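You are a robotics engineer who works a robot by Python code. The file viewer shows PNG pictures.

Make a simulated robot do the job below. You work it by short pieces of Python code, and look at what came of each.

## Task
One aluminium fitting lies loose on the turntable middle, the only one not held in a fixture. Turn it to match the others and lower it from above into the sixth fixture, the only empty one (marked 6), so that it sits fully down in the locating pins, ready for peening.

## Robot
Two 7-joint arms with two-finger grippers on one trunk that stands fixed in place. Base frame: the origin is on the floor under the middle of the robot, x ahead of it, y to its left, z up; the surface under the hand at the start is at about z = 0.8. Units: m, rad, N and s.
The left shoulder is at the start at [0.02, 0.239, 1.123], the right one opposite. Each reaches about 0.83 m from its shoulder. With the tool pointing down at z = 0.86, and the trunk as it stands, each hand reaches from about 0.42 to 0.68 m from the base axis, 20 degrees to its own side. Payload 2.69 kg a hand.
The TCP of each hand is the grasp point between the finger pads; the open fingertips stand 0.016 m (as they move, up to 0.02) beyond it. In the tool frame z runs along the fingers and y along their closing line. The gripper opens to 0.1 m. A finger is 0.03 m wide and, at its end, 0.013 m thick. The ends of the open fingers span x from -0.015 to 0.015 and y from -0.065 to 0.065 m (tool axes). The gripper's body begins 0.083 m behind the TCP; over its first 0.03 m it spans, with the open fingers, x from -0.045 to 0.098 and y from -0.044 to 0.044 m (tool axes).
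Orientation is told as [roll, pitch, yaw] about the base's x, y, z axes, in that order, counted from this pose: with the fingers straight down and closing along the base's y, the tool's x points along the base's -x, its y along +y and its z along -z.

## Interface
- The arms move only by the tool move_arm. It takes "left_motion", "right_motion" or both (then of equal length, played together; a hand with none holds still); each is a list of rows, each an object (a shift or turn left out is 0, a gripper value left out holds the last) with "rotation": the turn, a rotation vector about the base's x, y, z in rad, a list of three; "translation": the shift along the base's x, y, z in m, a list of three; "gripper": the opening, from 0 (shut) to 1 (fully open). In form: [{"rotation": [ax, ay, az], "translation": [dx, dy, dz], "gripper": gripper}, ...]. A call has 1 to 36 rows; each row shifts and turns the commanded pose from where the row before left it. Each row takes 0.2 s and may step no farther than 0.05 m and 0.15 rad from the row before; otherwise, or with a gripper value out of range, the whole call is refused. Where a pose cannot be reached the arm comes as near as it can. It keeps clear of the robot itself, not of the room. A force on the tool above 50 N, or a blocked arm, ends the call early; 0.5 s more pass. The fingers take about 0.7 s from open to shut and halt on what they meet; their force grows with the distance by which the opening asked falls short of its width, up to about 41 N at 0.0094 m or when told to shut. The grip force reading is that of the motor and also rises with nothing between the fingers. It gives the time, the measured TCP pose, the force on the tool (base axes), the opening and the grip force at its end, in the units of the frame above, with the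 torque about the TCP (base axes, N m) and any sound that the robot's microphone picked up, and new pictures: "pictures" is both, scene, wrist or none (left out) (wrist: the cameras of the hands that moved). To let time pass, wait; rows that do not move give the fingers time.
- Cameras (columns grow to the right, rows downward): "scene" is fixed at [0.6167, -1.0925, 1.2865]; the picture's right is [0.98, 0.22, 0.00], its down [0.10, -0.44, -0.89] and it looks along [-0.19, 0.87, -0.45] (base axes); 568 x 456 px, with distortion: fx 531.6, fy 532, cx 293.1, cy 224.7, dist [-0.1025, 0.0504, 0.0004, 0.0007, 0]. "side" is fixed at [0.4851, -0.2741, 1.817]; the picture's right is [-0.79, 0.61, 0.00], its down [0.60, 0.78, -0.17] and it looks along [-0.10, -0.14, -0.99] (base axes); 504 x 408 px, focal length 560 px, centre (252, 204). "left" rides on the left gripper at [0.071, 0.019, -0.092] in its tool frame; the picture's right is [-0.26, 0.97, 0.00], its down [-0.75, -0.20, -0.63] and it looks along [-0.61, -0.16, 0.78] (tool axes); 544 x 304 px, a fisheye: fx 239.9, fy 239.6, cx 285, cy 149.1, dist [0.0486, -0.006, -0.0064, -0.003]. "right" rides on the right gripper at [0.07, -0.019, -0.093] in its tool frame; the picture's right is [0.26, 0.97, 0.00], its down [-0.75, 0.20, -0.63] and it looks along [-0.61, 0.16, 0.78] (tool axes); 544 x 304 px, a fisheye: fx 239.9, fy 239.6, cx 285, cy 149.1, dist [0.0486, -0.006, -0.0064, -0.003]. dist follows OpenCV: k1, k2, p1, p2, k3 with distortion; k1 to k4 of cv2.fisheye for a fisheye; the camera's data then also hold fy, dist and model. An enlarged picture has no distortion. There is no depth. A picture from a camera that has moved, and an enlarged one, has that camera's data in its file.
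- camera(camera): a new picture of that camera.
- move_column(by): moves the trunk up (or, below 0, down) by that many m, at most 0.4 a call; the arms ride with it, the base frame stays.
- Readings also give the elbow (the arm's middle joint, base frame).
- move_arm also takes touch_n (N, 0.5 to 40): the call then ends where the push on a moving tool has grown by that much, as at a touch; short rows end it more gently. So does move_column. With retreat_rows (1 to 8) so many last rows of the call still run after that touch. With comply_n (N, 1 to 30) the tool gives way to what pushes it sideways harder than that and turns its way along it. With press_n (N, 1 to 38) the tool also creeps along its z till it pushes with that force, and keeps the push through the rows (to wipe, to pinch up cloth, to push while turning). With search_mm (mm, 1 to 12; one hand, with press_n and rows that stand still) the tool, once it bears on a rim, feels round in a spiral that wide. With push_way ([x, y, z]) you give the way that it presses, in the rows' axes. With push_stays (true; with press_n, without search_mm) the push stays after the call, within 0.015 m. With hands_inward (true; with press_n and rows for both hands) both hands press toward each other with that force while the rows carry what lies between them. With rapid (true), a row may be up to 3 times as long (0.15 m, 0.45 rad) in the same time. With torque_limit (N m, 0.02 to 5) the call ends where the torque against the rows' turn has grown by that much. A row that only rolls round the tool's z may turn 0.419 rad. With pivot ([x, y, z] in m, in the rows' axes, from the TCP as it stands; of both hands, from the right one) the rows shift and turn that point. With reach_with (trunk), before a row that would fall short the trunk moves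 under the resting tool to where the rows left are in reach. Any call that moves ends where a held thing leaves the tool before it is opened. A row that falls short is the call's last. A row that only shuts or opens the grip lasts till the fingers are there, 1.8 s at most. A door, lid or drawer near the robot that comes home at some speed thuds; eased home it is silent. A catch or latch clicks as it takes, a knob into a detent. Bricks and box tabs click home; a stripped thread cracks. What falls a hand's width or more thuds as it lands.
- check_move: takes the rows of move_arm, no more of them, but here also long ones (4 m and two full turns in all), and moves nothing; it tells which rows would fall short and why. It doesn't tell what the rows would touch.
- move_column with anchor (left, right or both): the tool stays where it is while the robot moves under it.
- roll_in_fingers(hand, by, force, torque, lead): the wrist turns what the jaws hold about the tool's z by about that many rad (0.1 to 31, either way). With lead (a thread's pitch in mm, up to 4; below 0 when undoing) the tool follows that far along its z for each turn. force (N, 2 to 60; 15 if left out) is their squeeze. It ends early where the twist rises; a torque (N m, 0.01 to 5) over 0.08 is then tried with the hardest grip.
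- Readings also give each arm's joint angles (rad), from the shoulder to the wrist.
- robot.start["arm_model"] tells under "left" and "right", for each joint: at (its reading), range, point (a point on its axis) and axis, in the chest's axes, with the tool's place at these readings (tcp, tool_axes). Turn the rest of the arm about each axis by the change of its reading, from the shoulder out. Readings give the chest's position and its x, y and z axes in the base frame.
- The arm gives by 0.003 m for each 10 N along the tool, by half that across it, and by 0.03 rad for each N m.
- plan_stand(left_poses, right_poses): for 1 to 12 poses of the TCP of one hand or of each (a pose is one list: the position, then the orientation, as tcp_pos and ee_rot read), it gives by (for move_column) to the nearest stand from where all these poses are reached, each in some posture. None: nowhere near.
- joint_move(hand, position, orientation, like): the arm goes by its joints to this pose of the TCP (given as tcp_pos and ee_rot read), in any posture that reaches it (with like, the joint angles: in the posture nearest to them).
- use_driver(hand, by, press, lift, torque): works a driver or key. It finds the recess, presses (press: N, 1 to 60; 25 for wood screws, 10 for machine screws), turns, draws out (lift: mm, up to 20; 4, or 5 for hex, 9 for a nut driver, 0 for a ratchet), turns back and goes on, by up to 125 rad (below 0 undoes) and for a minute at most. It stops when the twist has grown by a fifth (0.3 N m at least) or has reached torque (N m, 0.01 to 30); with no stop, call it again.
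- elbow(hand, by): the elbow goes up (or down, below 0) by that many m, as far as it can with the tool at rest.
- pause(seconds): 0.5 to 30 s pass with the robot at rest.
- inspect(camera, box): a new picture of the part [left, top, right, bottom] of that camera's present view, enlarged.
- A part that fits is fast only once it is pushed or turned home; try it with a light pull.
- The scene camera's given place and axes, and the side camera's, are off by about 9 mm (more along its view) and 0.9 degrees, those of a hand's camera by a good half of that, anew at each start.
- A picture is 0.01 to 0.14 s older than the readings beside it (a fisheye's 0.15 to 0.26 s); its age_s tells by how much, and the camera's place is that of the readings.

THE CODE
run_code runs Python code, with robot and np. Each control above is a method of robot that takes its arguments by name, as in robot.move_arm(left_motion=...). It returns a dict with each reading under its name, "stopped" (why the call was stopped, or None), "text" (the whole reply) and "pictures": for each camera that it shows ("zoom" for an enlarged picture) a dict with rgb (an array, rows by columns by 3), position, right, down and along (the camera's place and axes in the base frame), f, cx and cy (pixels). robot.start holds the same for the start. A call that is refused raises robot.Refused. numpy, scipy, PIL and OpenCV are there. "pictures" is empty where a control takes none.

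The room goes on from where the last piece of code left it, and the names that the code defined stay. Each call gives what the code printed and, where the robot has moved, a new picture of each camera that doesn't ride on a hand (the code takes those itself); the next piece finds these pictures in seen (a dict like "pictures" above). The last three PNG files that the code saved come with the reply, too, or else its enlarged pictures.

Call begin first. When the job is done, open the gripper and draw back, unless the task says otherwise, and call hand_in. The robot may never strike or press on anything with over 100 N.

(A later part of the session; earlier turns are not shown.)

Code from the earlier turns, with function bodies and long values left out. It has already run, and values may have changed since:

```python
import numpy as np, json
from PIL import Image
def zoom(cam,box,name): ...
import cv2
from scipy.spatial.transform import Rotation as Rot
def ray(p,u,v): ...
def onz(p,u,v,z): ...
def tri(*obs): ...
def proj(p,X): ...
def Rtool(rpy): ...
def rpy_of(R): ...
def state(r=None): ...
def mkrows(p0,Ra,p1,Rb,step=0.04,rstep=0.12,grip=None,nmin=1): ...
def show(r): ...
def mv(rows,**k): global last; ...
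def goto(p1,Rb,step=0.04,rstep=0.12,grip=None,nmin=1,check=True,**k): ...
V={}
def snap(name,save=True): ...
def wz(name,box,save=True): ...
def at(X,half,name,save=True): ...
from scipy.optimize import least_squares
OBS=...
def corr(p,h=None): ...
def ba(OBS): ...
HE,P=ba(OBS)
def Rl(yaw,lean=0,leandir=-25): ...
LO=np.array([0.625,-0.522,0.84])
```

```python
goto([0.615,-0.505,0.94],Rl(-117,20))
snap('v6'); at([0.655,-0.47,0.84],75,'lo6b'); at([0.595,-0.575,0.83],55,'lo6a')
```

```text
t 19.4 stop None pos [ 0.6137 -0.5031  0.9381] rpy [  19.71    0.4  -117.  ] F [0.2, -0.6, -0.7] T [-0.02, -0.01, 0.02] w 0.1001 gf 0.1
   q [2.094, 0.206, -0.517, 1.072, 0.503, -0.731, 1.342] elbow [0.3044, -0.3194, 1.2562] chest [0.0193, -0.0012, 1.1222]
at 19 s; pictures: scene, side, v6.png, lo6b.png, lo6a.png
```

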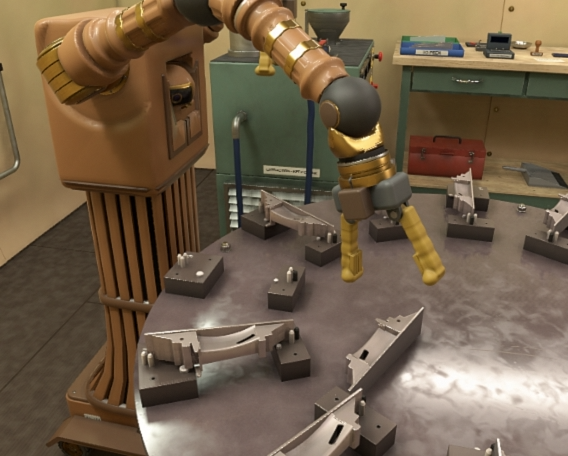

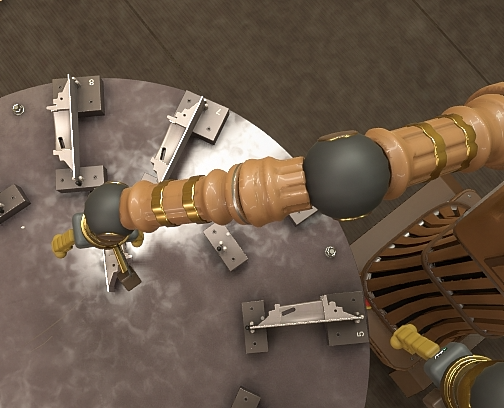

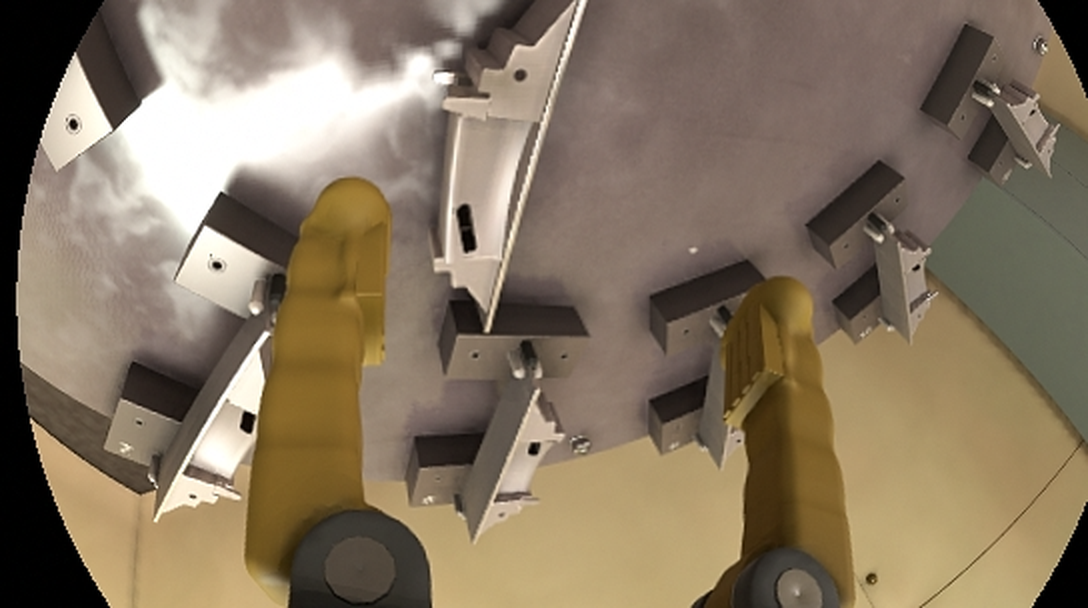

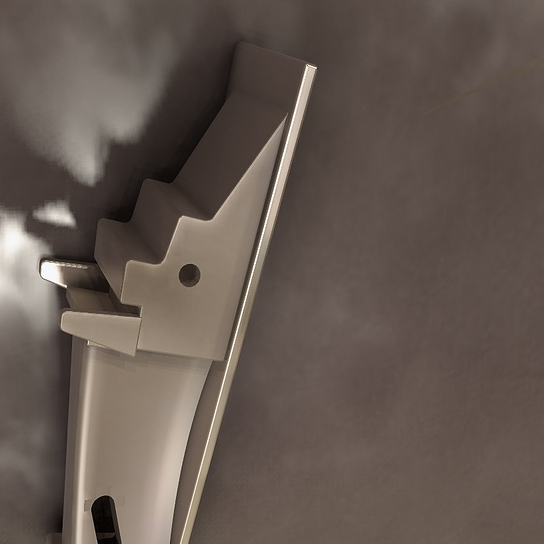

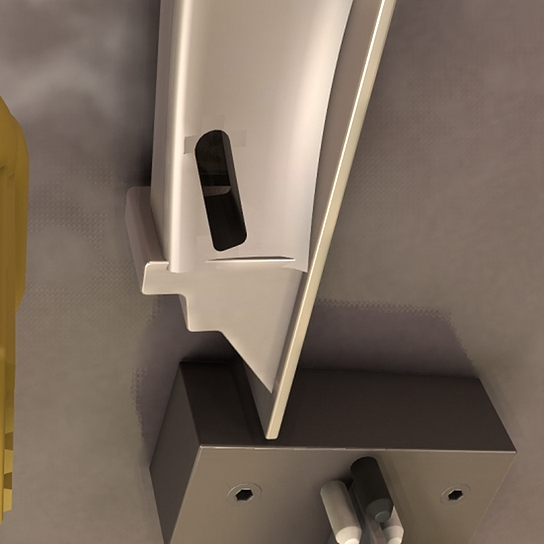

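```python
OBS.update({
'Htop_f':{'lo5b':(447,459),'lo6b':(306,65)},
'Htop_b':{'lo5b':(442,466),'lo6b':(317,67)},
'Hbot_f':{'lo5b':(422,321),'lo6b':(239,42)},
'hole':{'lo5b':(282,352),'lo6b':(189,275)},
'Htri':{'lo5b':(408,440),'lo6b':(286,113)},
'Hin':{'lo5b':(177,373),'lo6b':(223,360)},
'Hstep':{'lo5b':(343,351),'lo6b':(181,217)},
'Hstep2':{'lo5b':(312,299),'lo6b':(128,261)},
'lugtop':{'lo5b':(260,221),'lo6b':(62,321)},
'lugbot':{'lo5b':(255,112),'lo6b':(41,268)},
'Stop_f':{'lo5a':(90,306),'lo6a':(267,438)},
'Stop_b':{'lo5a':(90,315),'lo6a':(277,439)},
'Stri':{'lo5a':(152,313),'lo6a':(271,391)},
'Sstep':{'lo5a':(245,261),'lo6a':(189,330)},
'Sboss1':{'lo5a':(297,235),'lo6a':(143,293)},
'Sboss2':{'lo5a':(336,245),'lo6a':(146,263)},
'Sin':{'lo5a':(321,369),'lo6a':(307,271)},
})
HE,P=ba(OBS)
for n in P: print(n,P[n],tri(*[(corr(V[v]),*uv) for v,uv in OBS[n].items()])[1])
```

```text
rms 1.0641663526433807 max 4.41185414268744 he [ 0.0071 -0.0024  0.0221 -0.0034  0.006   0.0001]
sd [0.0002 0.0004 0.0013 0.0015 0.0011 0.0013 0.0002 0.0002 0.0015]
ia [ 0.4608 -0.3902  0.8244] [0.0002, 0.0001, 0.0003, 0.0002]
ib [ 0.4614 -0.3783  0.8245] [0.0002, 0.0001, 0.0004, 0.0003]
ik [ 0.47   -0.3847  0.8233] [0.0004, 0.0001, 0.0005, 0.0004]
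ibut [ 0.4405 -0.3965  0.81  ] [0.0003, 0.0003, 0.0005, 0.0005]
is1 [ 0.4573 -0.4156  0.8063] [0.0001, 0.0002, 0.0004, 0.0003]
is2 [ 0.4606 -0.3549  0.8061] [0.0003, 0.0004, 0.0006, 0.0004]
ic1 [ 0.4347 -0.4269  0.806 ] [0.0001, 0.0003, 0.0004, 0.0003]
ic2 [ 0.4391 -0.3392  0.8055] [0.0008, 0.0005, 0.0008, 0.0005]
ic3 [ 0.4779 -0.341   0.8057] [0.0006, 0.0002, 0.0005, 0.0006]
ic4 [ 0.4732 -0.429   0.8062] [0.0003, 0.0002, 0.0001, 0.0001]
ibase [ 0.4386 -0.339   0.776 ] [0.0004, 0.0004, 0.0008]
oa [ 0.2757 -0.3806  0.8254] [0.0002, 0.0004, 0.0004]
ob [ 0.2762 -0.369   0.8252] [0.0001, 0.0003, 0.0004]
oe [ 0.2682 -0.3743  0.8252] [0.0003, 0.0005, 0.0006]
obut [ 0.314  -0.4028  0.8111] [0.0002, 0.0004, 0.0003]
os1 [ 0.2748 -0.405   0.8065] [0.0002, 0.0002]
os2 [ 0.3126 -0.3492  0.8065] [0.0003, 0.0005, 0.0005]
oc1 [ 0.3304 -0.3329  0.806 ] [0.0004, 0.0007, 0.0003]
oc2 [ 0.3263 -0.4216  0.8063] [0.0002, 0.0002, 0.0]
oc3 [ 0.2616 -0.3298  0.8062] [0.0004, 0.0006, 0.0009]
oc4 [ 0.2571 -0.418   0.8068] [0.0002, 0.0002]
Htop_f [ 0.6751 -0.4453  0.8199] [0.0003, 0.0003]
Htop_b [ 0.6776 -0.4463  0.8196] [0.0002, 0.0002]
Hbot_f [ 0.6762 -0.4456  0.7711] [0.0002, 0.0002]
hole [ 0.6417 -0.4787  0.8146] [0.0, 0.0]
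Htri [ 0.6707 -0.4532  0.8166] [0.0001, 0.0001]
Hin [ 0.6451 -0.5019  0.8133] [0.0001, 0.0001]
Hstep [ 0.6431 -0.4662  0.8153] [0.0001, 0.0001]
Hstep2 [ 0.6288 -0.4715  0.8147] [0.0001, 0.0001]
lugtop [ 0.6098 -0.4798  0.8131] [0.0001, 0.0001]
lugbot [ 0.6101 -0.4796  0.7745] [0.0004, 0.0004]
Stop_f [ 0.5849 -0.6176  0.8066] [0.0002, 0.0002]
Stop_b [ 0.587  -0.6189  0.8068] [0.0002, 0.0002]
Stri [ 0.5906 -0.6058  0.804 ] [0.0004, 0.0004]
Sstep [ 0.5806 -0.5759  0.8071] [0.0002, 0.0002]
Sboss1 [ 0.5761 -0.561   0.8086] [0.0004, 0.0004]
Sboss2 [ 0.5796 -0.5537  0.809 ] [0.0002, 0.0002]
Sin [ 0.6092 -0.5704  0.8092] [0.0001, 0.0001]
at 19 s; pictures: none, as the robot has not moved
```

```python
HE=np.array([0.0066,-0.0019,0,-0.0012,0.0074,0.0006])
IN=np.array([0.46,-0.384,0.835])
goto([0.50,-0.43,0.96],Rl(-150,35,0))
at(IN,60,'in5')
goto([0.44,-0.45,0.95],Rl(-90,35,-90))
at(IN,70,'in6')
goto([0.42,-0.36,0.95],Rl(-20,35,90))
at(IN,70,'in7')
```

```text
t 22.3 stop None pos [ 0.5022 -0.4308  0.9595] rpy [  19.25   29.85 -144.79] F [0.8, -1.6, -0.4] T [0.01, -0.01, 0.02] w 0.1001 gf 0.0
   q [2.676, 0.51, -0.279, 1.953, 0.789, -0.044, 1.253] elbow [0.1686, -0.4041, 1.3621] chest [0.0193, -0.0012, 1.1222]
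t 26.3 stop None pos [ 0.4394 -0.4503  0.9503] rpy [  0.11 -35.07 -90.13] F [0.5, 0.2, -0.9] T [0.01, 0.05, 0.0] w 0.1001 gf 0.1
   q [2.396, -0.159, -0.438, 1.899, -0.429, -0.466, 1.747] elbow [0.2556, -0.2011, 1.344] chest [0.0193, -0.0012, 1.1229]
t 29.9 stop None pos [ 0.4184 -0.3616  0.9513] rpy [ 33.52  11.23 -16.33] F [-0.2, 0.0, -0.5] T [-0.02, 0.02, -0.01] w 0.1001 gf 0.1
   q [2.587, 1.077, 0.195, 1.721, -0.492, -1.061, 0.264] elbow [0.1281, -0.5213, 1.2425] chest [0.0192, -0.0013, 1.1229]
at 30 s; pictures: scene, side, in5.png, in6.png, in7.png
```

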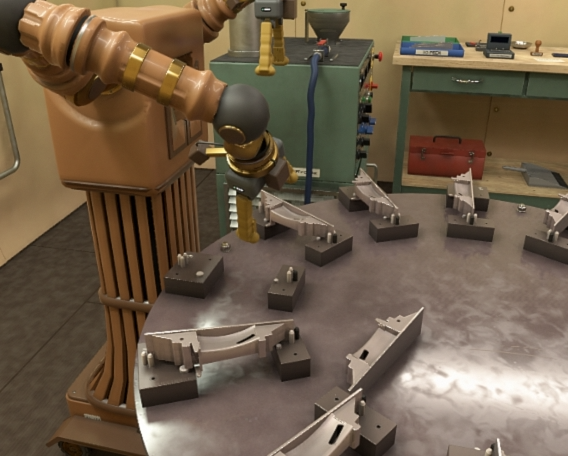

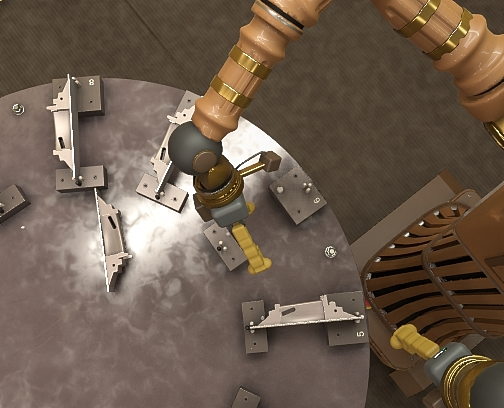

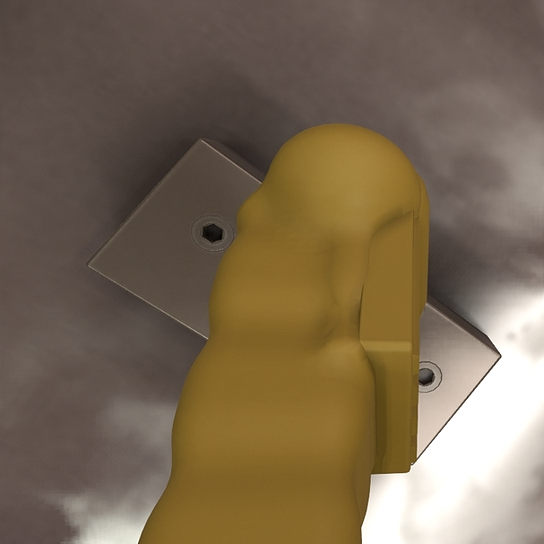

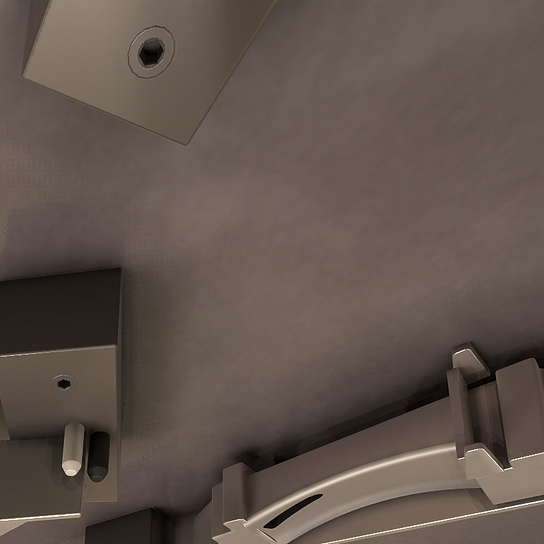

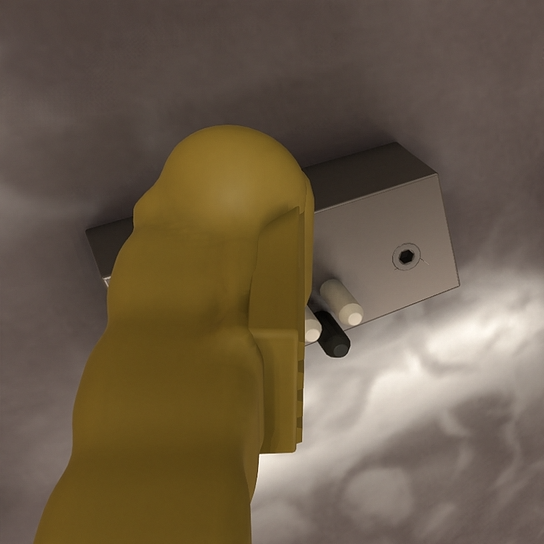

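```python
add={'in5':{'is2':(212,233),'ic3':(201,139),'ic2':(88,264),'ic4':(501,356),'is1':(425,376)},
'in6':{'is1':(151,52),'ic1':(23,76),'ic4':(186,145)},
'in7':{'is2':(407,256),'ic2':(438,174),'ic3':(458,286),'ib':(355,318),'ik':(340,349),'ibase':(396,143)}}
for v in add:
    for n,uv in add[v].items(): OBS[n][v]=uv
HE,P=ba(OBS)
for n in P: print(n,P[n],tri(*[(corr(V[v]),*uv) for v,uv in OBS[n].items()])[1])
for n in ['in1','in2','in3','in4','v5','v6','in5','in6','in7']:
    p=V[n];t,Rt=p['state'];print(n,Rt.T@(p['position']-t),p['f'])
```

```text
rms 1.6899032853659064 max 3.7074783808727716 he [ 0.0066 -0.0007 -0.0025 -0.0008  0.0046  0.0047]
sd [0.0002 0.0002 0.0002 0.001  0.001  0.0005 0.0002 0.0001 0.0003]
ia [ 0.4604 -0.3904  0.8509] [0.0005, 0.0005, 0.0002, 0.0005]
ib [ 0.4609 -0.3785  0.851 ] [0.0003, 0.0005, 0.0004, 0.0008, 0.0008]
ik [ 0.4693 -0.3849  0.8498] [0.0004, 0.0004, 0.0005, 0.0009, 0.0009]
ibut [ 0.4403 -0.3965  0.8365] [0.0002, 0.0003, 0.0005, 0.0003]
is1 [ 0.457  -0.4156  0.8325] [0.0004, 0.0005, 0.0004, 0.0002, 0.0005, 0.0004]
is2 [ 0.4601 -0.3554  0.8328] [0.0004, 0.0007, 0.0006, 0.0009, 0.0002, 0.0009]
ic1 [ 0.4345 -0.4267  0.8324] [0.0003, 0.0005, 0.0005, 0.0004, 0.0002]
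ic2 [ 0.4389 -0.3397  0.8323] [0.0005, 0.0007, 0.0009, 0.001, 0.0002, 0.0009]
ic3 [ 0.4774 -0.3417  0.8323] [0.0008, 0.0005, 0.0005, 0.0009, 0.0001, 0.0003]
ic4 [ 0.4727 -0.429   0.8325] [0.0002, 0.0003, 0.0, 0.0002, 0.0007, 0.0004]
ibase [ 0.4386 -0.3395  0.8027] [0.0003, 0.0007, 0.0009, 0.0002]
oa [ 0.2766 -0.3804  0.8516] [0.0005, 0.0006, 0.0002]
ob [ 0.2771 -0.3689  0.8514] [0.0004, 0.0005, 0.0001]
oe [ 0.2691 -0.3741  0.8514] [0.0005, 0.0008, 0.0004]
obut [ 0.3145 -0.4026  0.8374] [0.0006, 0.0007, 0.0002]
os1 [ 0.2755 -0.4045  0.8329] [0.0001, 0.0001]
os2 [ 0.3133 -0.3495  0.8328] [0.0005, 0.0008, 0.0004]
oc1 [ 0.3311 -0.3333  0.8323] [0.0008, 0.001, 0.0003]
oc2 [ 0.3267 -0.4213  0.8326] [0.0006, 0.0005, 0.0003]
oc3 [ 0.2628 -0.3299  0.8326] [0.0004, 0.0008, 0.0007]
oc4 [ 0.2579 -0.4174  0.8332] [0.0002, 0.0002]
Htop_f [ 0.6674 -0.4427  0.8464] [0.0002, 0.0002]
Htop_b [ 0.6699 -0.4437  0.8461] [0.0003, 0.0003]
Hbot_f [ 0.6684 -0.443   0.7985] [0.0004, 0.0004]
hole [ 0.6345 -0.4756  0.8413] [0.0006, 0.0006]
Htri [ 0.6631 -0.4505  0.8432] [0.0006, 0.0006]
Hin [ 0.6377 -0.4985  0.84  ] [0.0006, 0.0006]
Hstep [ 0.6359 -0.4632  0.8419] [0.0004, 0.0004]
Hstep2 [ 0.6217 -0.4684  0.8414] [0.0004, 0.0004]
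lugtop [ 0.603  -0.4765  0.8399] [0.0004, 0.0004]
lugbot [ 0.6032 -0.4763  0.802 ] [0.0009, 0.0009]
Stop_f [ 0.5778 -0.6121  0.8334] [0.0008, 0.0008]
Stop_b [ 0.5798 -0.6134  0.8337] [0.0008, 0.0008]
Stri [ 0.5834 -0.6005  0.8309] [0.001, 0.001]
Sstep [ 0.5737 -0.571   0.8339] [0.0008, 0.0008]
Sboss1 [ 0.5693 -0.5562  0.8355] [0.0009, 0.0009]
Sboss2 [ 0.5728 -0.549   0.8359] [0.0008, 0.0008]
Sin [ 0.6019 -0.5656  0.8359] [0.0007, 0.0007]
in1 [ 0.0714 -0.0182 -0.0958] 1043.3
in2 [ 0.0701 -0.0172 -0.0933] 1022.7
in3 [ 0.0697 -0.0206 -0.0936] 934.9
in4 [ 0.0702 -0.02   -0.0935] 778.7
v5 [ 0.0701 -0.0184 -0.0944] 239.9
v6 [ 0.0718 -0.0189 -0.0941] 239.9
in5 [ 0.0713 -0.0177 -0.0926] 824.7
in6 [ 0.0695 -0.0201 -0.095 ] 666.5
in7 [ 0.0701 -0.0163 -0.0908] 772.9
at 30 s; pictures: none, as the robot has not moved
```

```python
MOUNT=np.mean([V[n]['state'][1].T@(V[n]['position']-V[n]['state'][0]) for n in ['in1','in2','in3','in4','v5','v6','in5','in6','in7']],0); print(MOUNT)
def onplane(p,u,v,X,n):
    o,d=ray(p,u,v); return o+d*((X-o)@n)/(d@n)
p=corr(V['in5']); _,Rt=p['state']; t=V['in5']['position']-Rt@MOUNT
for uv in [(417,342),(416,466),(418,208),(427,200),(427,280)]:
    X=onplane(p,*uv,t+Rt@[0,-0.05,0],Rt[:,1]); print('pad',uv,Rt.T@(X-t))
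S=P['Stop_f'];H=P['Htop_f']; U=H-S;U[2]=0;U/=np.linalg.norm(U); Vv=np.array([-U[1],U[0],0]); print(np.degrees(np.arctan2(U[1],U[0])))
def loc(X): return np.array([(X-S)@U,(X-S)@Vv,X[2]])
for n in list(P)[21:]: print(n,loc(P[n]))
p=corr(V['lo5c'])
for uv in [(186,305),(215,306),(240,307),(270,310),(300,318),(330,330),(357,343)]:
    print('saddle',uv,loc(onplane(p,*uv,S,Vv)))
p0,Ra=state()
for lean in [12,15,18,21,24]:
    tgt=S+U*0.105; tgt[2]=0.843
    rows=mkrows(p0,Ra,tgt+[0,0,0.06],Rl(-117.8,lean,-27.8))+mkrows(tgt+[0,0,0.06],np.eye(3),tgt,np.eye(3))
    print(lean,tgt,robot.check_move(right_motion=rows)['text'][:500])
```

```text
[ 0.0705 -0.0186 -0.0937]
pad (417, 342) [-0.0149 -0.05    0.0072]
pad (416, 466) [-0.0446 -0.05    0.0074]
pad (418, 208) [ 0.01  -0.05   0.007]
pad (427, 200) [ 0.009  -0.05    0.0112]
pad (427, 280) [-0.006 -0.05   0.012]
62.109188636696246
Htop_f [ 0.1916 -0.      0.8464]
Htop_b [ 0.1919 -0.0026  0.8461]
Hbot_f [ 0.1918 -0.001   0.7985]
hole [0.1472 0.0138 0.8413]
Htri [0.1827 0.0002 0.8432]
Hin [0.1284 0.0002 0.84  ]
Hstep [0.1588 0.0183 0.8419]
Hstep2 [0.1476 0.0284 0.8414]
lugtop [0.1316 0.0411 0.8399]
lugbot [0.1319 0.041  0.802 ]
Stop_f [0.     0.     0.8334]
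Stop_b [-0.0002 -0.0024  0.8337]
Stri [0.0129 0.0005 0.8309]
Sstep [0.0344 0.0228 0.8339]
Sboss1 [0.0454 0.0336 0.8355]
Sboss2 [0.0534 0.0339 0.8359]
Sin [0.0523 0.0005 0.8359]
saddle (186, 305) [ 0.0528 -0.      0.8357]
saddle (215, 306) [0.0642 0.     0.8319]
saddle (240, 307) [0.0745 0.     0.8285]
saddle (270, 310) [ 0.0873 -0.      0.8255]
saddle (300, 318) [0.1009 0.     0.8258]
saddle (330, 330) [ 0.115  -0.      0.8287]
saddle (357, 343) [ 0.1277 -0.      0.8328]
12 [ 0.6269 -0.5193  0.843 ] right hand would fall short: row 16 (row 16: the arm is stretched; short by 0.01 m and 0.0 rad; no clear posture reaches the last pose from here; it does with the tool turned by [0.14, -0.489, 0.07] rad about the base axes; with reach_with the robot looks for a place from which the rows are in reach)
15 [ 0.6269 -0.5193  0.843 ] every row is in reach
18 [ 0.6269 -0.5193  0.843 ] every row is in reach
21 [ 0.6269 -0.5193  0.843 ] every row is in reach
24 [ 0.6269 -0.5193  0.843 ] every row is in reach
at 30 s; pictures: scene, side
```

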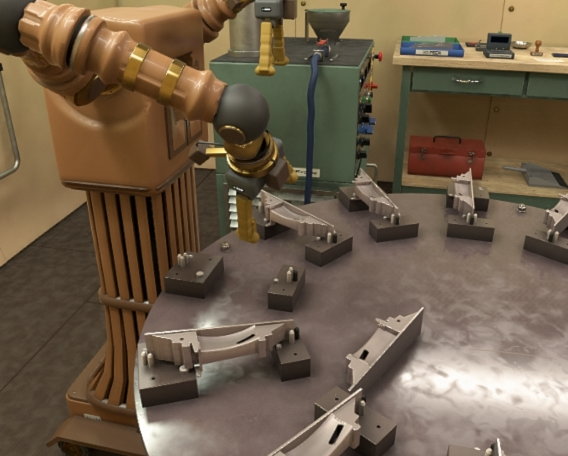

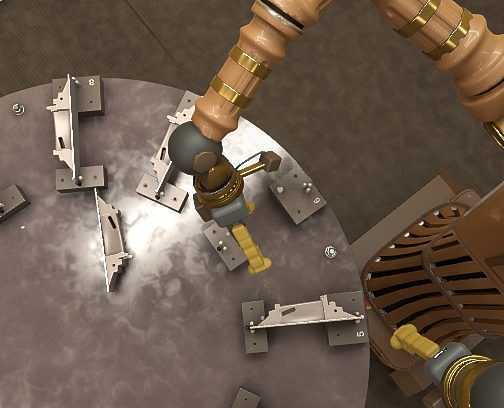

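```python
goto([0.50,-0.45,0.95],Rl(-80),grip=0.1)
mv([{}]*3)
snap('f1'); t,Rt=state()
u,v=proj(robot.start['pictures']['scene'],t)[0]
zf=zoom('scene',[int(u-45),int(v-55),int(u+45),int(v+25)],'a.png')
at(t,60,'f1z')
```

```text
t 32.7 stop None pos [ 0.5005 -0.4493  0.9505] rpy [  0.     0.23 -80.39] F [0.3, -0.3, -0.4] T [0.01, 0.01, 0.0] w 0.0098 gf 0.1
   q [2.423, 0.501, -0.075, 1.428, -0.386, -0.934, 1.23] elbow [0.2288, -0.3949, 1.3127] chest [0.0194, -0.0008, 1.1228]
t 33.4 stop None pos [ 0.5001 -0.45    0.9512] rpy [  0.     0.11 -80.39] F [-0.2, -1.8, -0.4] T [-0.02, -0.02, 0.02] w 0.0098 gf 0.1
   q [2.421, 0.501, -0.075, 1.424, -0.386, -0.934, 1.23] elbow [0.2288, -0.3949, 1.3127] chest [0.0195, -0.0008, 1.1228]
at 33 s; pictures: scene, side, f1.png, a.png, f1z.png
```

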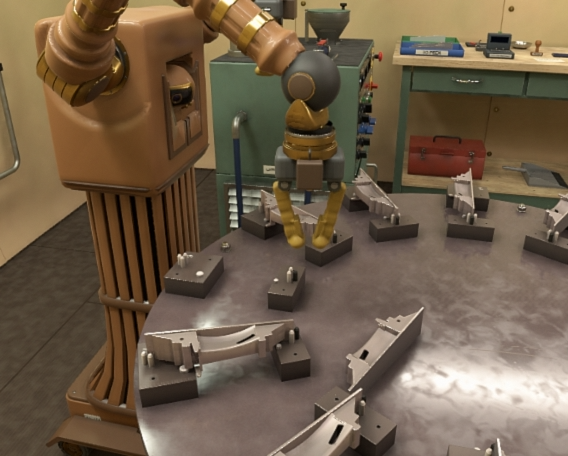

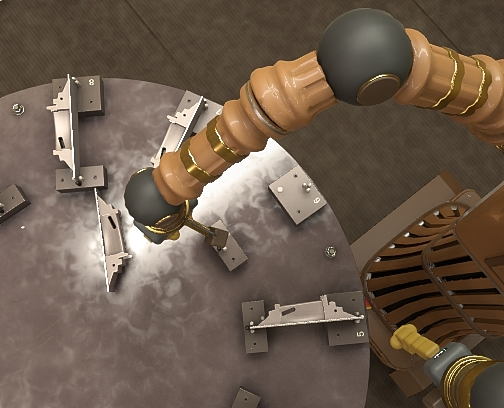

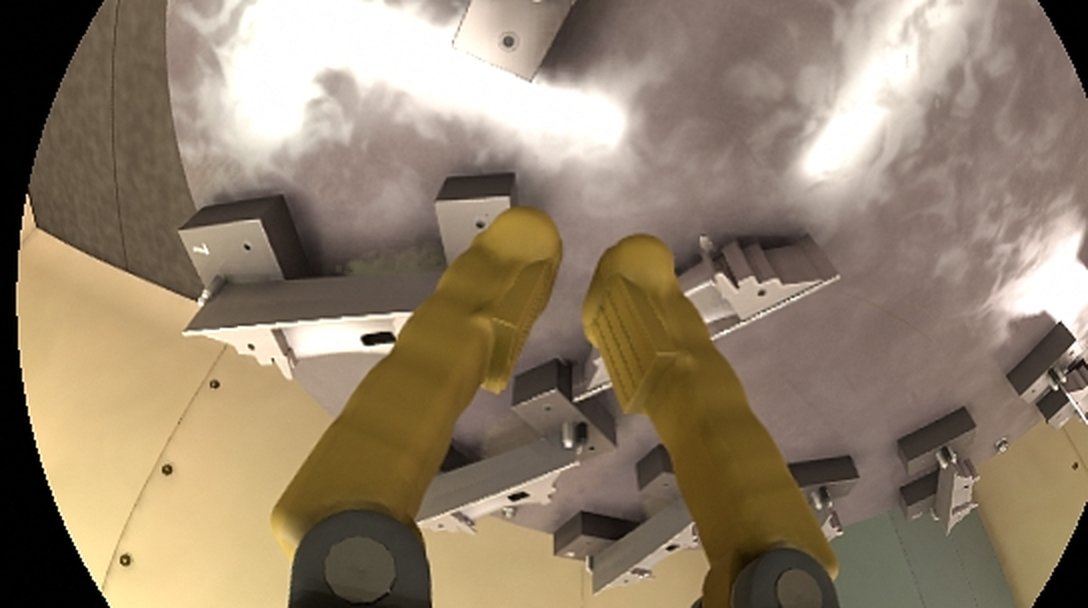

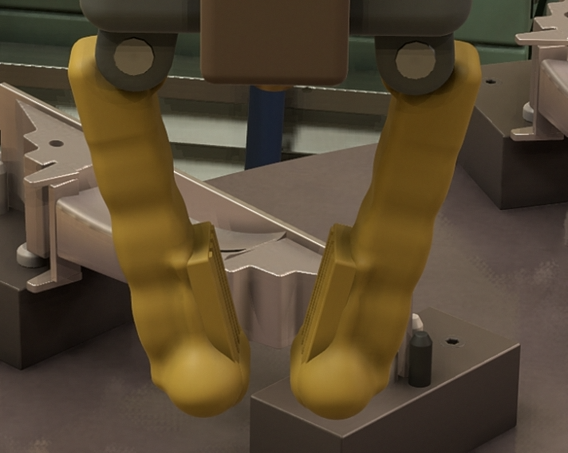

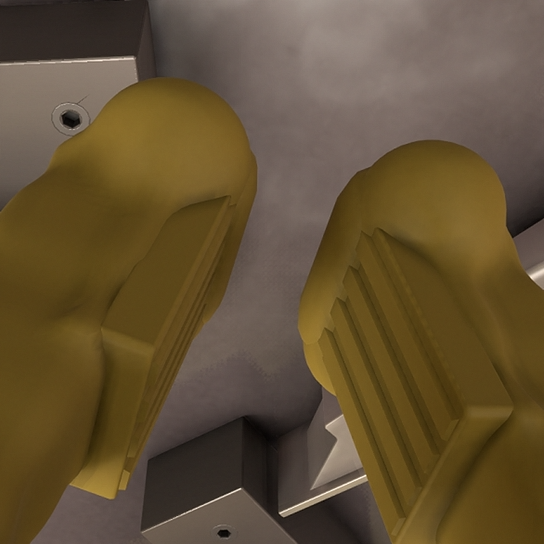

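```python
def lineplane(v,a,b):
    p=corr(V[v]);o,d1=ray(p,*a);_,d2=ray(p,*b);n=np.cross(d1,d2);return o,n/np.linalg.norm(n)
o,n=lineplane('lo6a',(161,0),(150,185))
for v,uv in [('lo5a',(360,207)),('lo5a',(540,242)),('lo5b',(2,118)),('lo5b',(216,165))]:
    print('bottom',loc(onplane(corr(V[v]),*uv,o,n)))
o,n=lineplane('lo6a',(176,0),(167,250))
for v,uv in [('lo5a',(345,257)),('lo5a',(540,276)),('lo5b',(2,160)),('lo5b',(110,178)),('lo5b',(216,215))]:
    print('top',loc(onplane(corr(V[v]),*uv,o,n)))
for uv in [(250,476),(350,437),(446,397),(250,515),(350,465),(452,443)]:
    print('in6',uv,loc(onplane(corr(V['in6']),*uv,S+Vv*0.032,Vv)))
goto([0.53,-0.47,0.92],Rl(-28,25,-28),grip=0.55)
at(S+U*0.095+Vv*0.03+[0,0,-0.015],75,'lo8')
```

```text
bottom [0.0547 0.0316 0.8175]
bottom [0.0953 0.0327 0.8133]
bottom [0.0809 0.0327 0.8171]
bottom [0.1249 0.0344 0.8152]
top [0.0548 0.0303 0.8351]
top [0.0964 0.0318 0.825 ]
top [0.0825 0.0314 0.8288]
top [0.1036 0.0327 0.827 ]
top [0.1246 0.0354 0.8336]
in6 (250, 476) [0.0553 0.032  0.8171]
in6 (350, 437) [0.0931 0.032  0.8149]
in6 (446, 397) [0.123  0.032  0.8122]
in6 (250, 515) [0.0555 0.032  0.8355]
in6 (350, 465) [0.0927 0.032  0.8269]
in6 (452, 443) [0.1234 0.032  0.8308]
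t 35.8 stop None pos [ 0.5306 -0.4698  0.9194] rpy [  0.06 -24.92 -27.9 ] F [0.3, 0.1, -0.7] T [0.0, 0.02, 0.03] w 0.0551 gf 0.0
   q [2.445, 0.469, -0.162, 1.689, -0.866, -0.302, 0.787] elbow [0.2263, -0.3896, 1.3224] chest [0.0196, -0.0007, 1.1229]
at 36 s; pictures: scene, side, lo8.png
```

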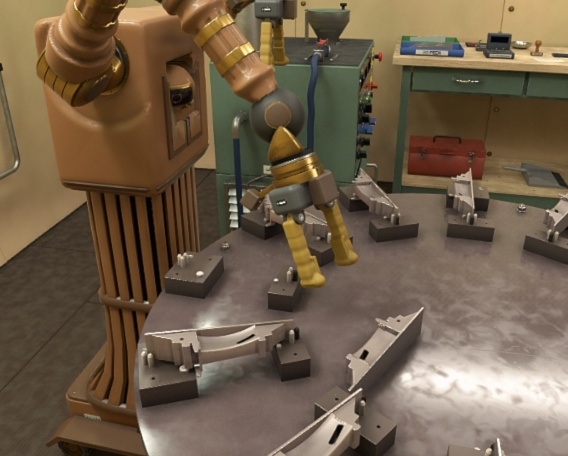

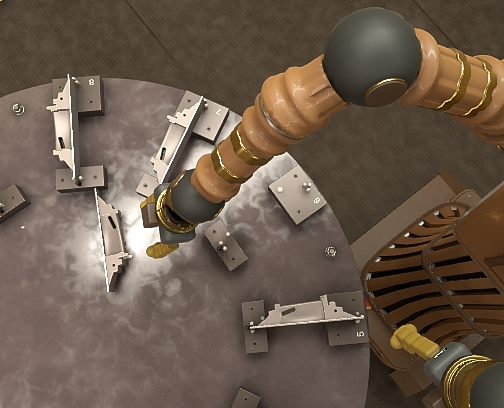

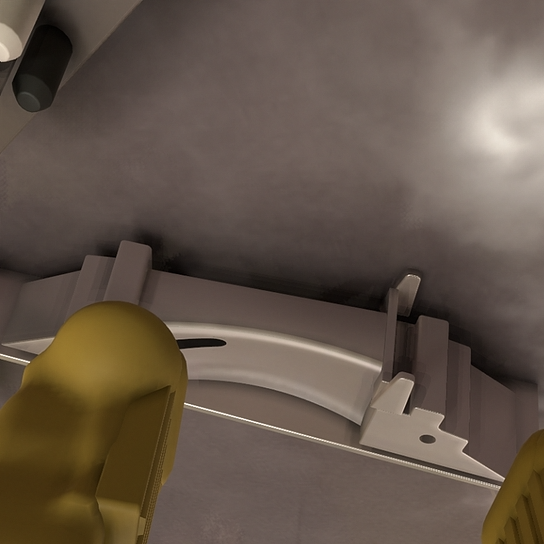

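```python
for n,uv in {'lugtop':(403,377),'lugbot':(413,275),'hole':(427,438),'Hin':(360,443),'Hstep':(467,442),'Hstep2':(443,416)}.items(): OBS[n]['lo8']=uv
OBS['lugtop']['in6']=(472,453); OBS['lugbot']['in6']=(461,350)
for n in ['lugtop','lugbot','hole','Hin','Hstep','Hstep2']:
    X,e=tri(*[(corr(V[v]),*uv) for v,uv in OBS[n].items()]); print(n,loc(X),e,loc(P[n]))
nf=Vv-U*0.04; nf/=np.linalg.norm(nf); Xf=S+U*0.055+Vv*0.0316
for uv in [(153,270),(270,292),(386,313),(180,322),(270,329),(378,360),(270,340)]:
    print('lo8',uv,loc(onplane(corr(V['lo8']),*uv,Xf,nf)))
print(loc(onplane(corr(V['lo8']),413,275,S+Vv*0.041,Vv)),loc(onplane(corr(V['lo8']),403,377,S+Vv*0.041,Vv)),loc(onplane(corr(V['lo8']),122,241,S+Vv*0.0336,Vv)))
for uv in [(190,406),(300,433),(500,484),(535,385)]: print('plate',loc(onplane(corr(V['lo8']),*uv,S,Vv)))
```

```text
lugtop [0.1314 0.042  0.8423] [0.0006, 0.0013, 0.0005, 0.0014] [0.1316 0.0411 0.8399]
lugbot [0.1317 0.0419 0.8038] [0.0008, 0.0014, 0.0009, 0.0015] [0.1319 0.041  0.802 ]
hole [0.1476 0.0144 0.8424] [0.001, 0.0003, 0.0008] [0.1472 0.0138 0.8413]
Hin [0.129  0.001  0.8412] [0.0012, 0.0004, 0.0009] [0.1284 0.0002 0.84  ]
Hstep [0.1591 0.019  0.8435] [0.0011, 0.0003, 0.0009] [0.1588 0.0183 0.8419]
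Hstep2 [0.1479 0.0289 0.8427] [0.0009, 0.0003, 0.0007] [0.1476 0.0284 0.8414]
lo8 (153, 270) [0.0573 0.0317 0.8171]
lo8 (270, 292) [0.0916 0.0331 0.8161]
lo8 (386, 313) [0.1269 0.0345 0.8148]
lo8 (180, 322) [0.0683 0.0321 0.8334]
lo8 (270, 329) [0.0935 0.0331 0.8294]
lo8 (378, 360) [0.1259 0.0344 0.8326]
lo8 (270, 340) [0.094  0.0332 0.8333]
[0.1326 0.041  0.8036] [0.1321 0.041  0.8414] [0.0471 0.0336 0.8109]
plate [0.0745 0.     0.8403]
plate [0.1102 0.     0.8417]
plate [0.1791 0.     0.8451]
plate [0.1921 0.     0.8015]
at 36 s; pictures: none, as the robot has not moved
```

```python
goto([0.55,-0.48,0.96],Rl(-117.8,14,-27.8))
last=robot.move_column(by=-0.09,anchor='right'); show(last); print(last['left_tcp_pos'])
def grasp_pose(lean,u=0.098,znear=0.821):
    R=Rl(-117.9,lean,-27.9)
    c=S+U*u+Vv*0.0157; c[2]=znear+0.028*np.sin(np.radians(lean))
    return c-R[:,2]*0.010,R
p0,Ra=state()
for lean in [8,10,11,12,13,14]:
    tgt,R=grasp_pose(lean)
    rows=mkrows(p0,Ra,tgt+[0,0,0.05],R)+mkrows(tgt+[0,0,0.05],np.eye(3),tgt,np.eye(3))
    print(lean,tgt,robot.check_move(right_motion=rows)['text'][:150])
```

```text
t 39.1 stop None pos [ 0.55   -0.4796  0.9582] rpy [  13.75   -0.29 -117.8 ] F [-0.2, 1.2, -0.5] T [0.03, 0.0, 0.01] w 0.0551 gf 0.0
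   q [2.382, 0.38, -0.223, 1.381, -0.19, -0.684, 1.749] elbow [0.2433, -0.3673, 1.3211] chest [0.0182, -0.0008, 1.1229]
t 41.1 stop None pos [ 0.5486 -0.4789  0.9599] rpy [  13.87   -0.29 -117.8 ] F [-0.7, -0.2, -0.3] T [-0.01, -0.02, 0.02] w 0.0551 gf 0.0
   q [2.515, 0.37, -0.211, 1.292, -0.23, -0.902, 1.765] elbow [0.2171, -0.3635, 1.2608] chest [0.0174, -0.0003, 1.0342]
[0.358, -0.0652, 1.0241]
8 [ 0.6085 -0.5175  0.8348] every row is in reach
10 [ 0.6082 -0.5173  0.8357] every row is in reach
11 [ 0.6081 -0.5172  0.8362] every row is in reach
12 [ 0.6079 -0.5172  0.8366] every row is in reach
13 [ 0.6078 -0.5171  0.837 ] every row is in reach
14 [ 0.6076 -0.517   0.8375] every row is in reach
at 41 s; pictures: scene, side
```

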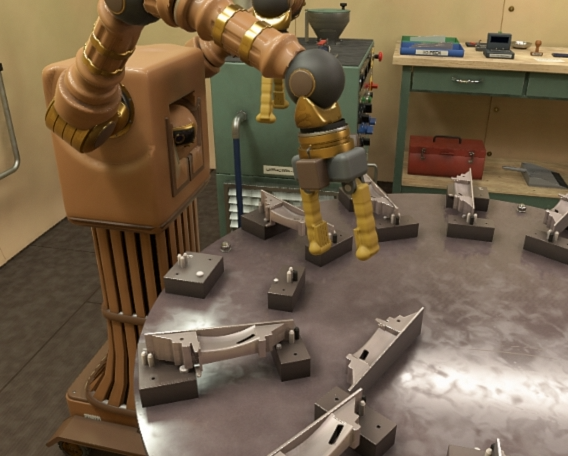

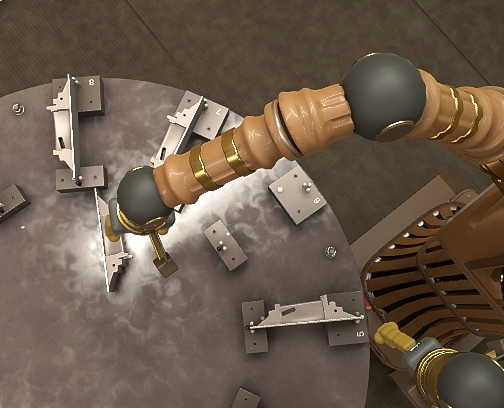

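```python
fn=['v1','v3','v5','v6','f1']
CM=Rot.from_matrix([V[n]['state'][1].T@np.stack([V[n]['right'],V[n]['down'],V[n]['along']],1) for n in fn]).mean().as_matrix()
def state(r=None):
    p=robot.camera(camera='right')['pictures']['right']
    Rc=Rot.from_matrix(np.stack([p['right'],p['down'],p['along']],1)).as_matrix()
    Rt=Rc@CM.T
    return p['position']-Rt@MOUNT,Rt
def ps():
    t,Rt=state(); print('cam-derived tcp',t,np.degrees(rpy_of(Rt)).round(2)); return t,Rt
G,RG=grasp_pose(11)
goto(G+[0,0,0.075],RG,grip=0.6,step=0.03); 
goto(G+[0,0,0.045],RG,step=0.015); ps(); print(G,np.degrees(rpy_of(RG)))
p=snap('v9',False)
def overlay(name,pts,out,scale=2):
    p=corr(V[name]); im=cv2.resize(np.ascontiguousarray(V[name]['rgb']),None,fx=scale,fy=scale,interpolation=cv2.INTER_CUBIC)
    for X in pts:
        u,v=(proj(p,X)[0]+0.5)*scale-0.5
        cv2.drawMarker(im,(int(round(u)),int(round(v))),(0,255,0),cv2.MARKER_CROSS,9,1)
    Image.fromarray(im).save(out)
LP=[P[n] for n in list(P)[21:]]
at(S+U*0.1+Vv*0.015,130,'lo9',False); overlay('lo9',LP,'a.png')
zoom('scene',[320,260,450,400],'b.png')
```

```text
t 42.4 stop None pos [ 0.6086 -0.5178  0.9104] rpy [  10.37    0.06 -117.74] F [-0.5, -0.1, -0.6] T [0.04, 0.0, -0.04] w 0.0599 gf 0.1
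   q [2.105, 0.445, -0.089, 0.7, -0.154, -1.157, 1.656] elbow [0.2836, -0.3785, 1.1567] chest [0.0173, -0.0002, 1.0341]
t 44.0 stop None pos [ 0.6082 -0.5161  0.8796] rpy [  11.17    0.11 -117.57] F [0.0, 0.1, 0.4] T [-0.01, 0.01, -0.04] w 0.0599 gf 0.1
   q [2.089, 0.45, -0.093, 0.775, -0.15, -1.056, 1.662] elbow [0.283, -0.3813, 1.1536] chest [0.0175, -0.0003, 1.0341]
cam-derived tcp [ 0.6084 -0.516   0.8807] [  11.13    0.02 -117.65]
[ 0.6081 -0.5172  0.8362] [  11.     0.  -117.9]
at 44 s; pictures: scene, side, a.png, b.png
```

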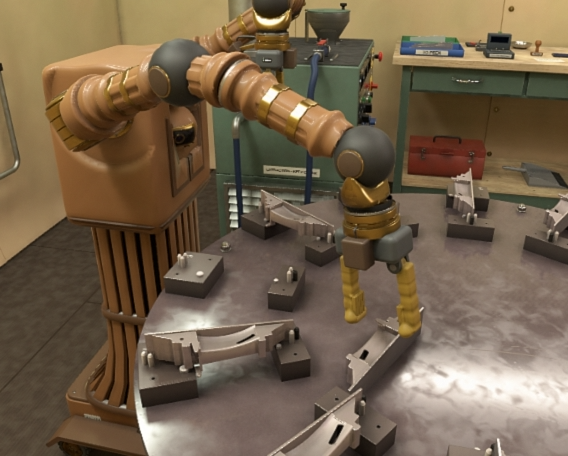

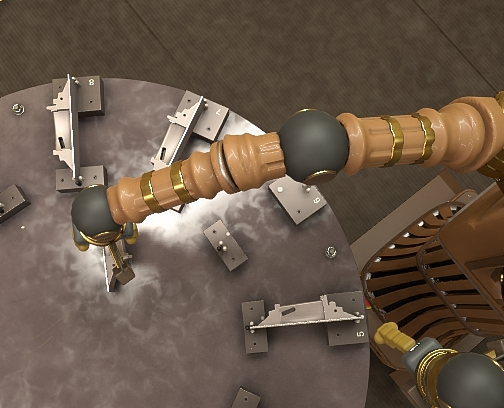

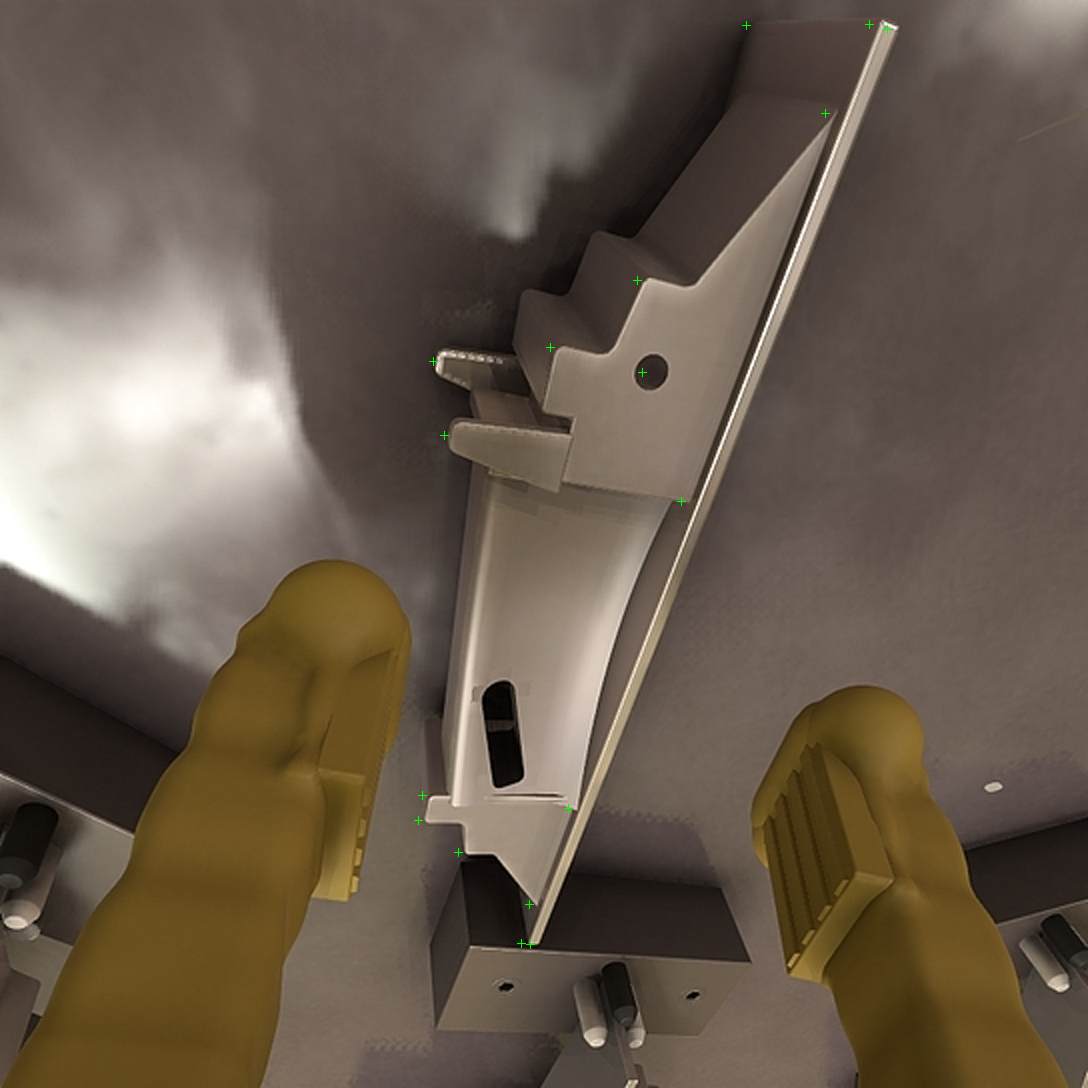

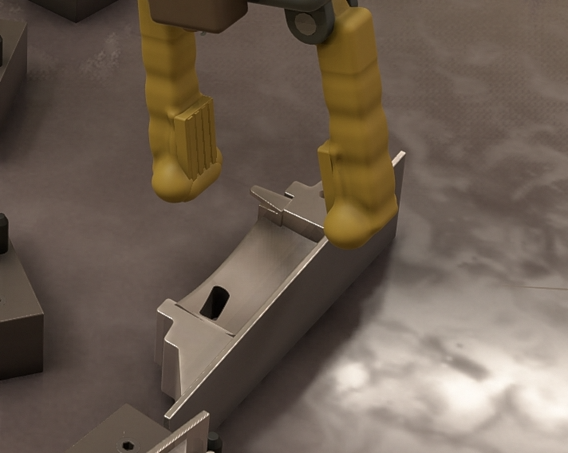

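```python
o9={'Htop_f':(882,21),'Htop_b':(898,27),'Hbot_f':(750,22),'Htri':(836,111),'hole':(651,371),'Hin':(689,501),'Hstep':(647,279),'Hstep2':(557,347),'lugtop':(449,435),'lugbot':(437,362),'Sboss2':(429,798),'Sboss1':(425,822),'Sstep':(465,853),'Sin':(577,809),'Stri':(536,904),'Stop_f':(529,944),'Stop_b':(539,945)}
for n,uv in o9.items(): OBS[n]['lo9']=(uv[0]/2-.25,uv[1]/2-.25)
LN=list(o9)
def adj(p,d):
    q=dict(p); dR=Rot.from_rotvec(d[3:]).as_matrix(); q['position']=p['position']+d[:3]
    for k in ['right','down','along']: q[k]=dR@p[k]
    return q
grp={'lo5a':0,'lo5b':0,'lo6a':1,'lo6b':1,'lo8':2,'in6':3,'lo9':4}
CV={v:corr(V[v]) for v in grp}
def res(x):
    d=np.r_[x[:24],np.zeros(6)].reshape(5,6); out=[]
    C={v:adj(CV[v],d[g]) for v,g in grp.items()}
    for i,n in enumerate(LN):
        for v,uv in OBS[n].items(): out+=list(proj(C[v],x[24+3*i:27+3*i])[0]-uv)
    return np.r_[out,(d[:4]/[.001,.001,.001,.005,.005,.005]).ravel()]
s=least_squares(res,np.r_[np.zeros(24),np.ravel([P[n] for n in LN])],x_scale=0.001)
print(np.sqrt(np.mean(s.fun**2)),s.x[:24].reshape(4,6))
L={n:s.x[24+3*i:27+3*i] for i,n in enumerate(LN)}
for n in LN: print(n,loc(L[n]),L[n]-P[n])
```

```text
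0.5446901567362525 [[ 0.0005 -0.      0.0012  0.0018 -0.0003  0.0008]
 [ 0.0006  0.      0.001  -0.0034 -0.0009  0.0066]
 [-0.0002  0.0001  0.0003  0.0006 -0.0004 -0.005 ]
 [ 0.0006  0.0004 -0.0006  0.0026 -0.0022  0.004 ]]
Htop_f [ 0.1921 -0.0007  0.8477] [0.0009 0.0001 0.0013]
Htop_b [ 0.1923 -0.0032  0.8474] [0.0007 0.0001 0.0013]
Hbot_f [ 0.1922 -0.0014  0.8001] [0.0005 0.0002 0.0016]
Htri [ 0.1832 -0.0005  0.8444] [0.0009 0.0001 0.0013]
hole [0.1477 0.0128 0.8421] [0.0011 0.     0.0008]
Hin [ 0.129  -0.0008  0.8407] [0.0012 0.     0.0008]
Hstep [0.1593 0.0175 0.8432] [0.0009 0.0001 0.0013]
Hstep2 [0.148  0.0276 0.8425] [0.0009 0.     0.0011]
lugtop [0.132  0.0404 0.8412] [ 0.0008 -0.0001  0.0014]
lugbot [0.1322 0.0402 0.8027] [ 0.0009 -0.0001  0.0008]
Sboss2 [0.0535 0.0324 0.8364] [ 0.0014 -0.0007  0.0005]
Sboss1 [0.0454 0.032  0.8359] [ 0.0014 -0.0008  0.0004]
Sstep [0.0343 0.0211 0.8342] [ 0.0015 -0.0009  0.0003]
Sin [ 0.0524 -0.0014  0.8362] [ 0.0017 -0.0008  0.0003]
Stri [ 0.0127 -0.0016  0.8309] [ 0.0017 -0.0012  0.    ]
Stop_f [-0.0003 -0.0021  0.8335] [ 0.0017 -0.0013  0.    ]
Stop_b [-0.0006 -0.0047  0.8336] [ 0.0018 -0.0013 -0.0001]
at 44 s; pictures: none, as the robot has not moved
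```

```python
G2=G+[0.0012,-0.0005,0.0007]; RG=Rl(-117.6,11,-27.6)
goto(G2,RG,step=0.006,touch_n=4); ps(); print(G2)
t,Rt=state()
at(t,110,'g1')
zoom('scene',[335,295,435,395],'b.png')
```

```text
t 46.2 stop None pos [ 0.6086 -0.518   0.8357] rpy [  11.17    0.11 -117.57] F [-0.6, 0.3, -0.6] T [0.01, 0.02, -0.01] w 0.0599 gf 0.1
   q [2.011, 0.459, -0.08, 0.78, -0.134, -0.979, 1.655] elbow [0.293, -0.3816, 1.1297] chest [0.0175, -0.0003, 1.0341]
cam-derived tcp [ 0.6073 -0.5173  0.8375] [  11.12    0.08 -117.66]
[ 0.6093 -0.5177  0.8369]
at 46 s; pictures: scene, side, g1.png, b.png
```

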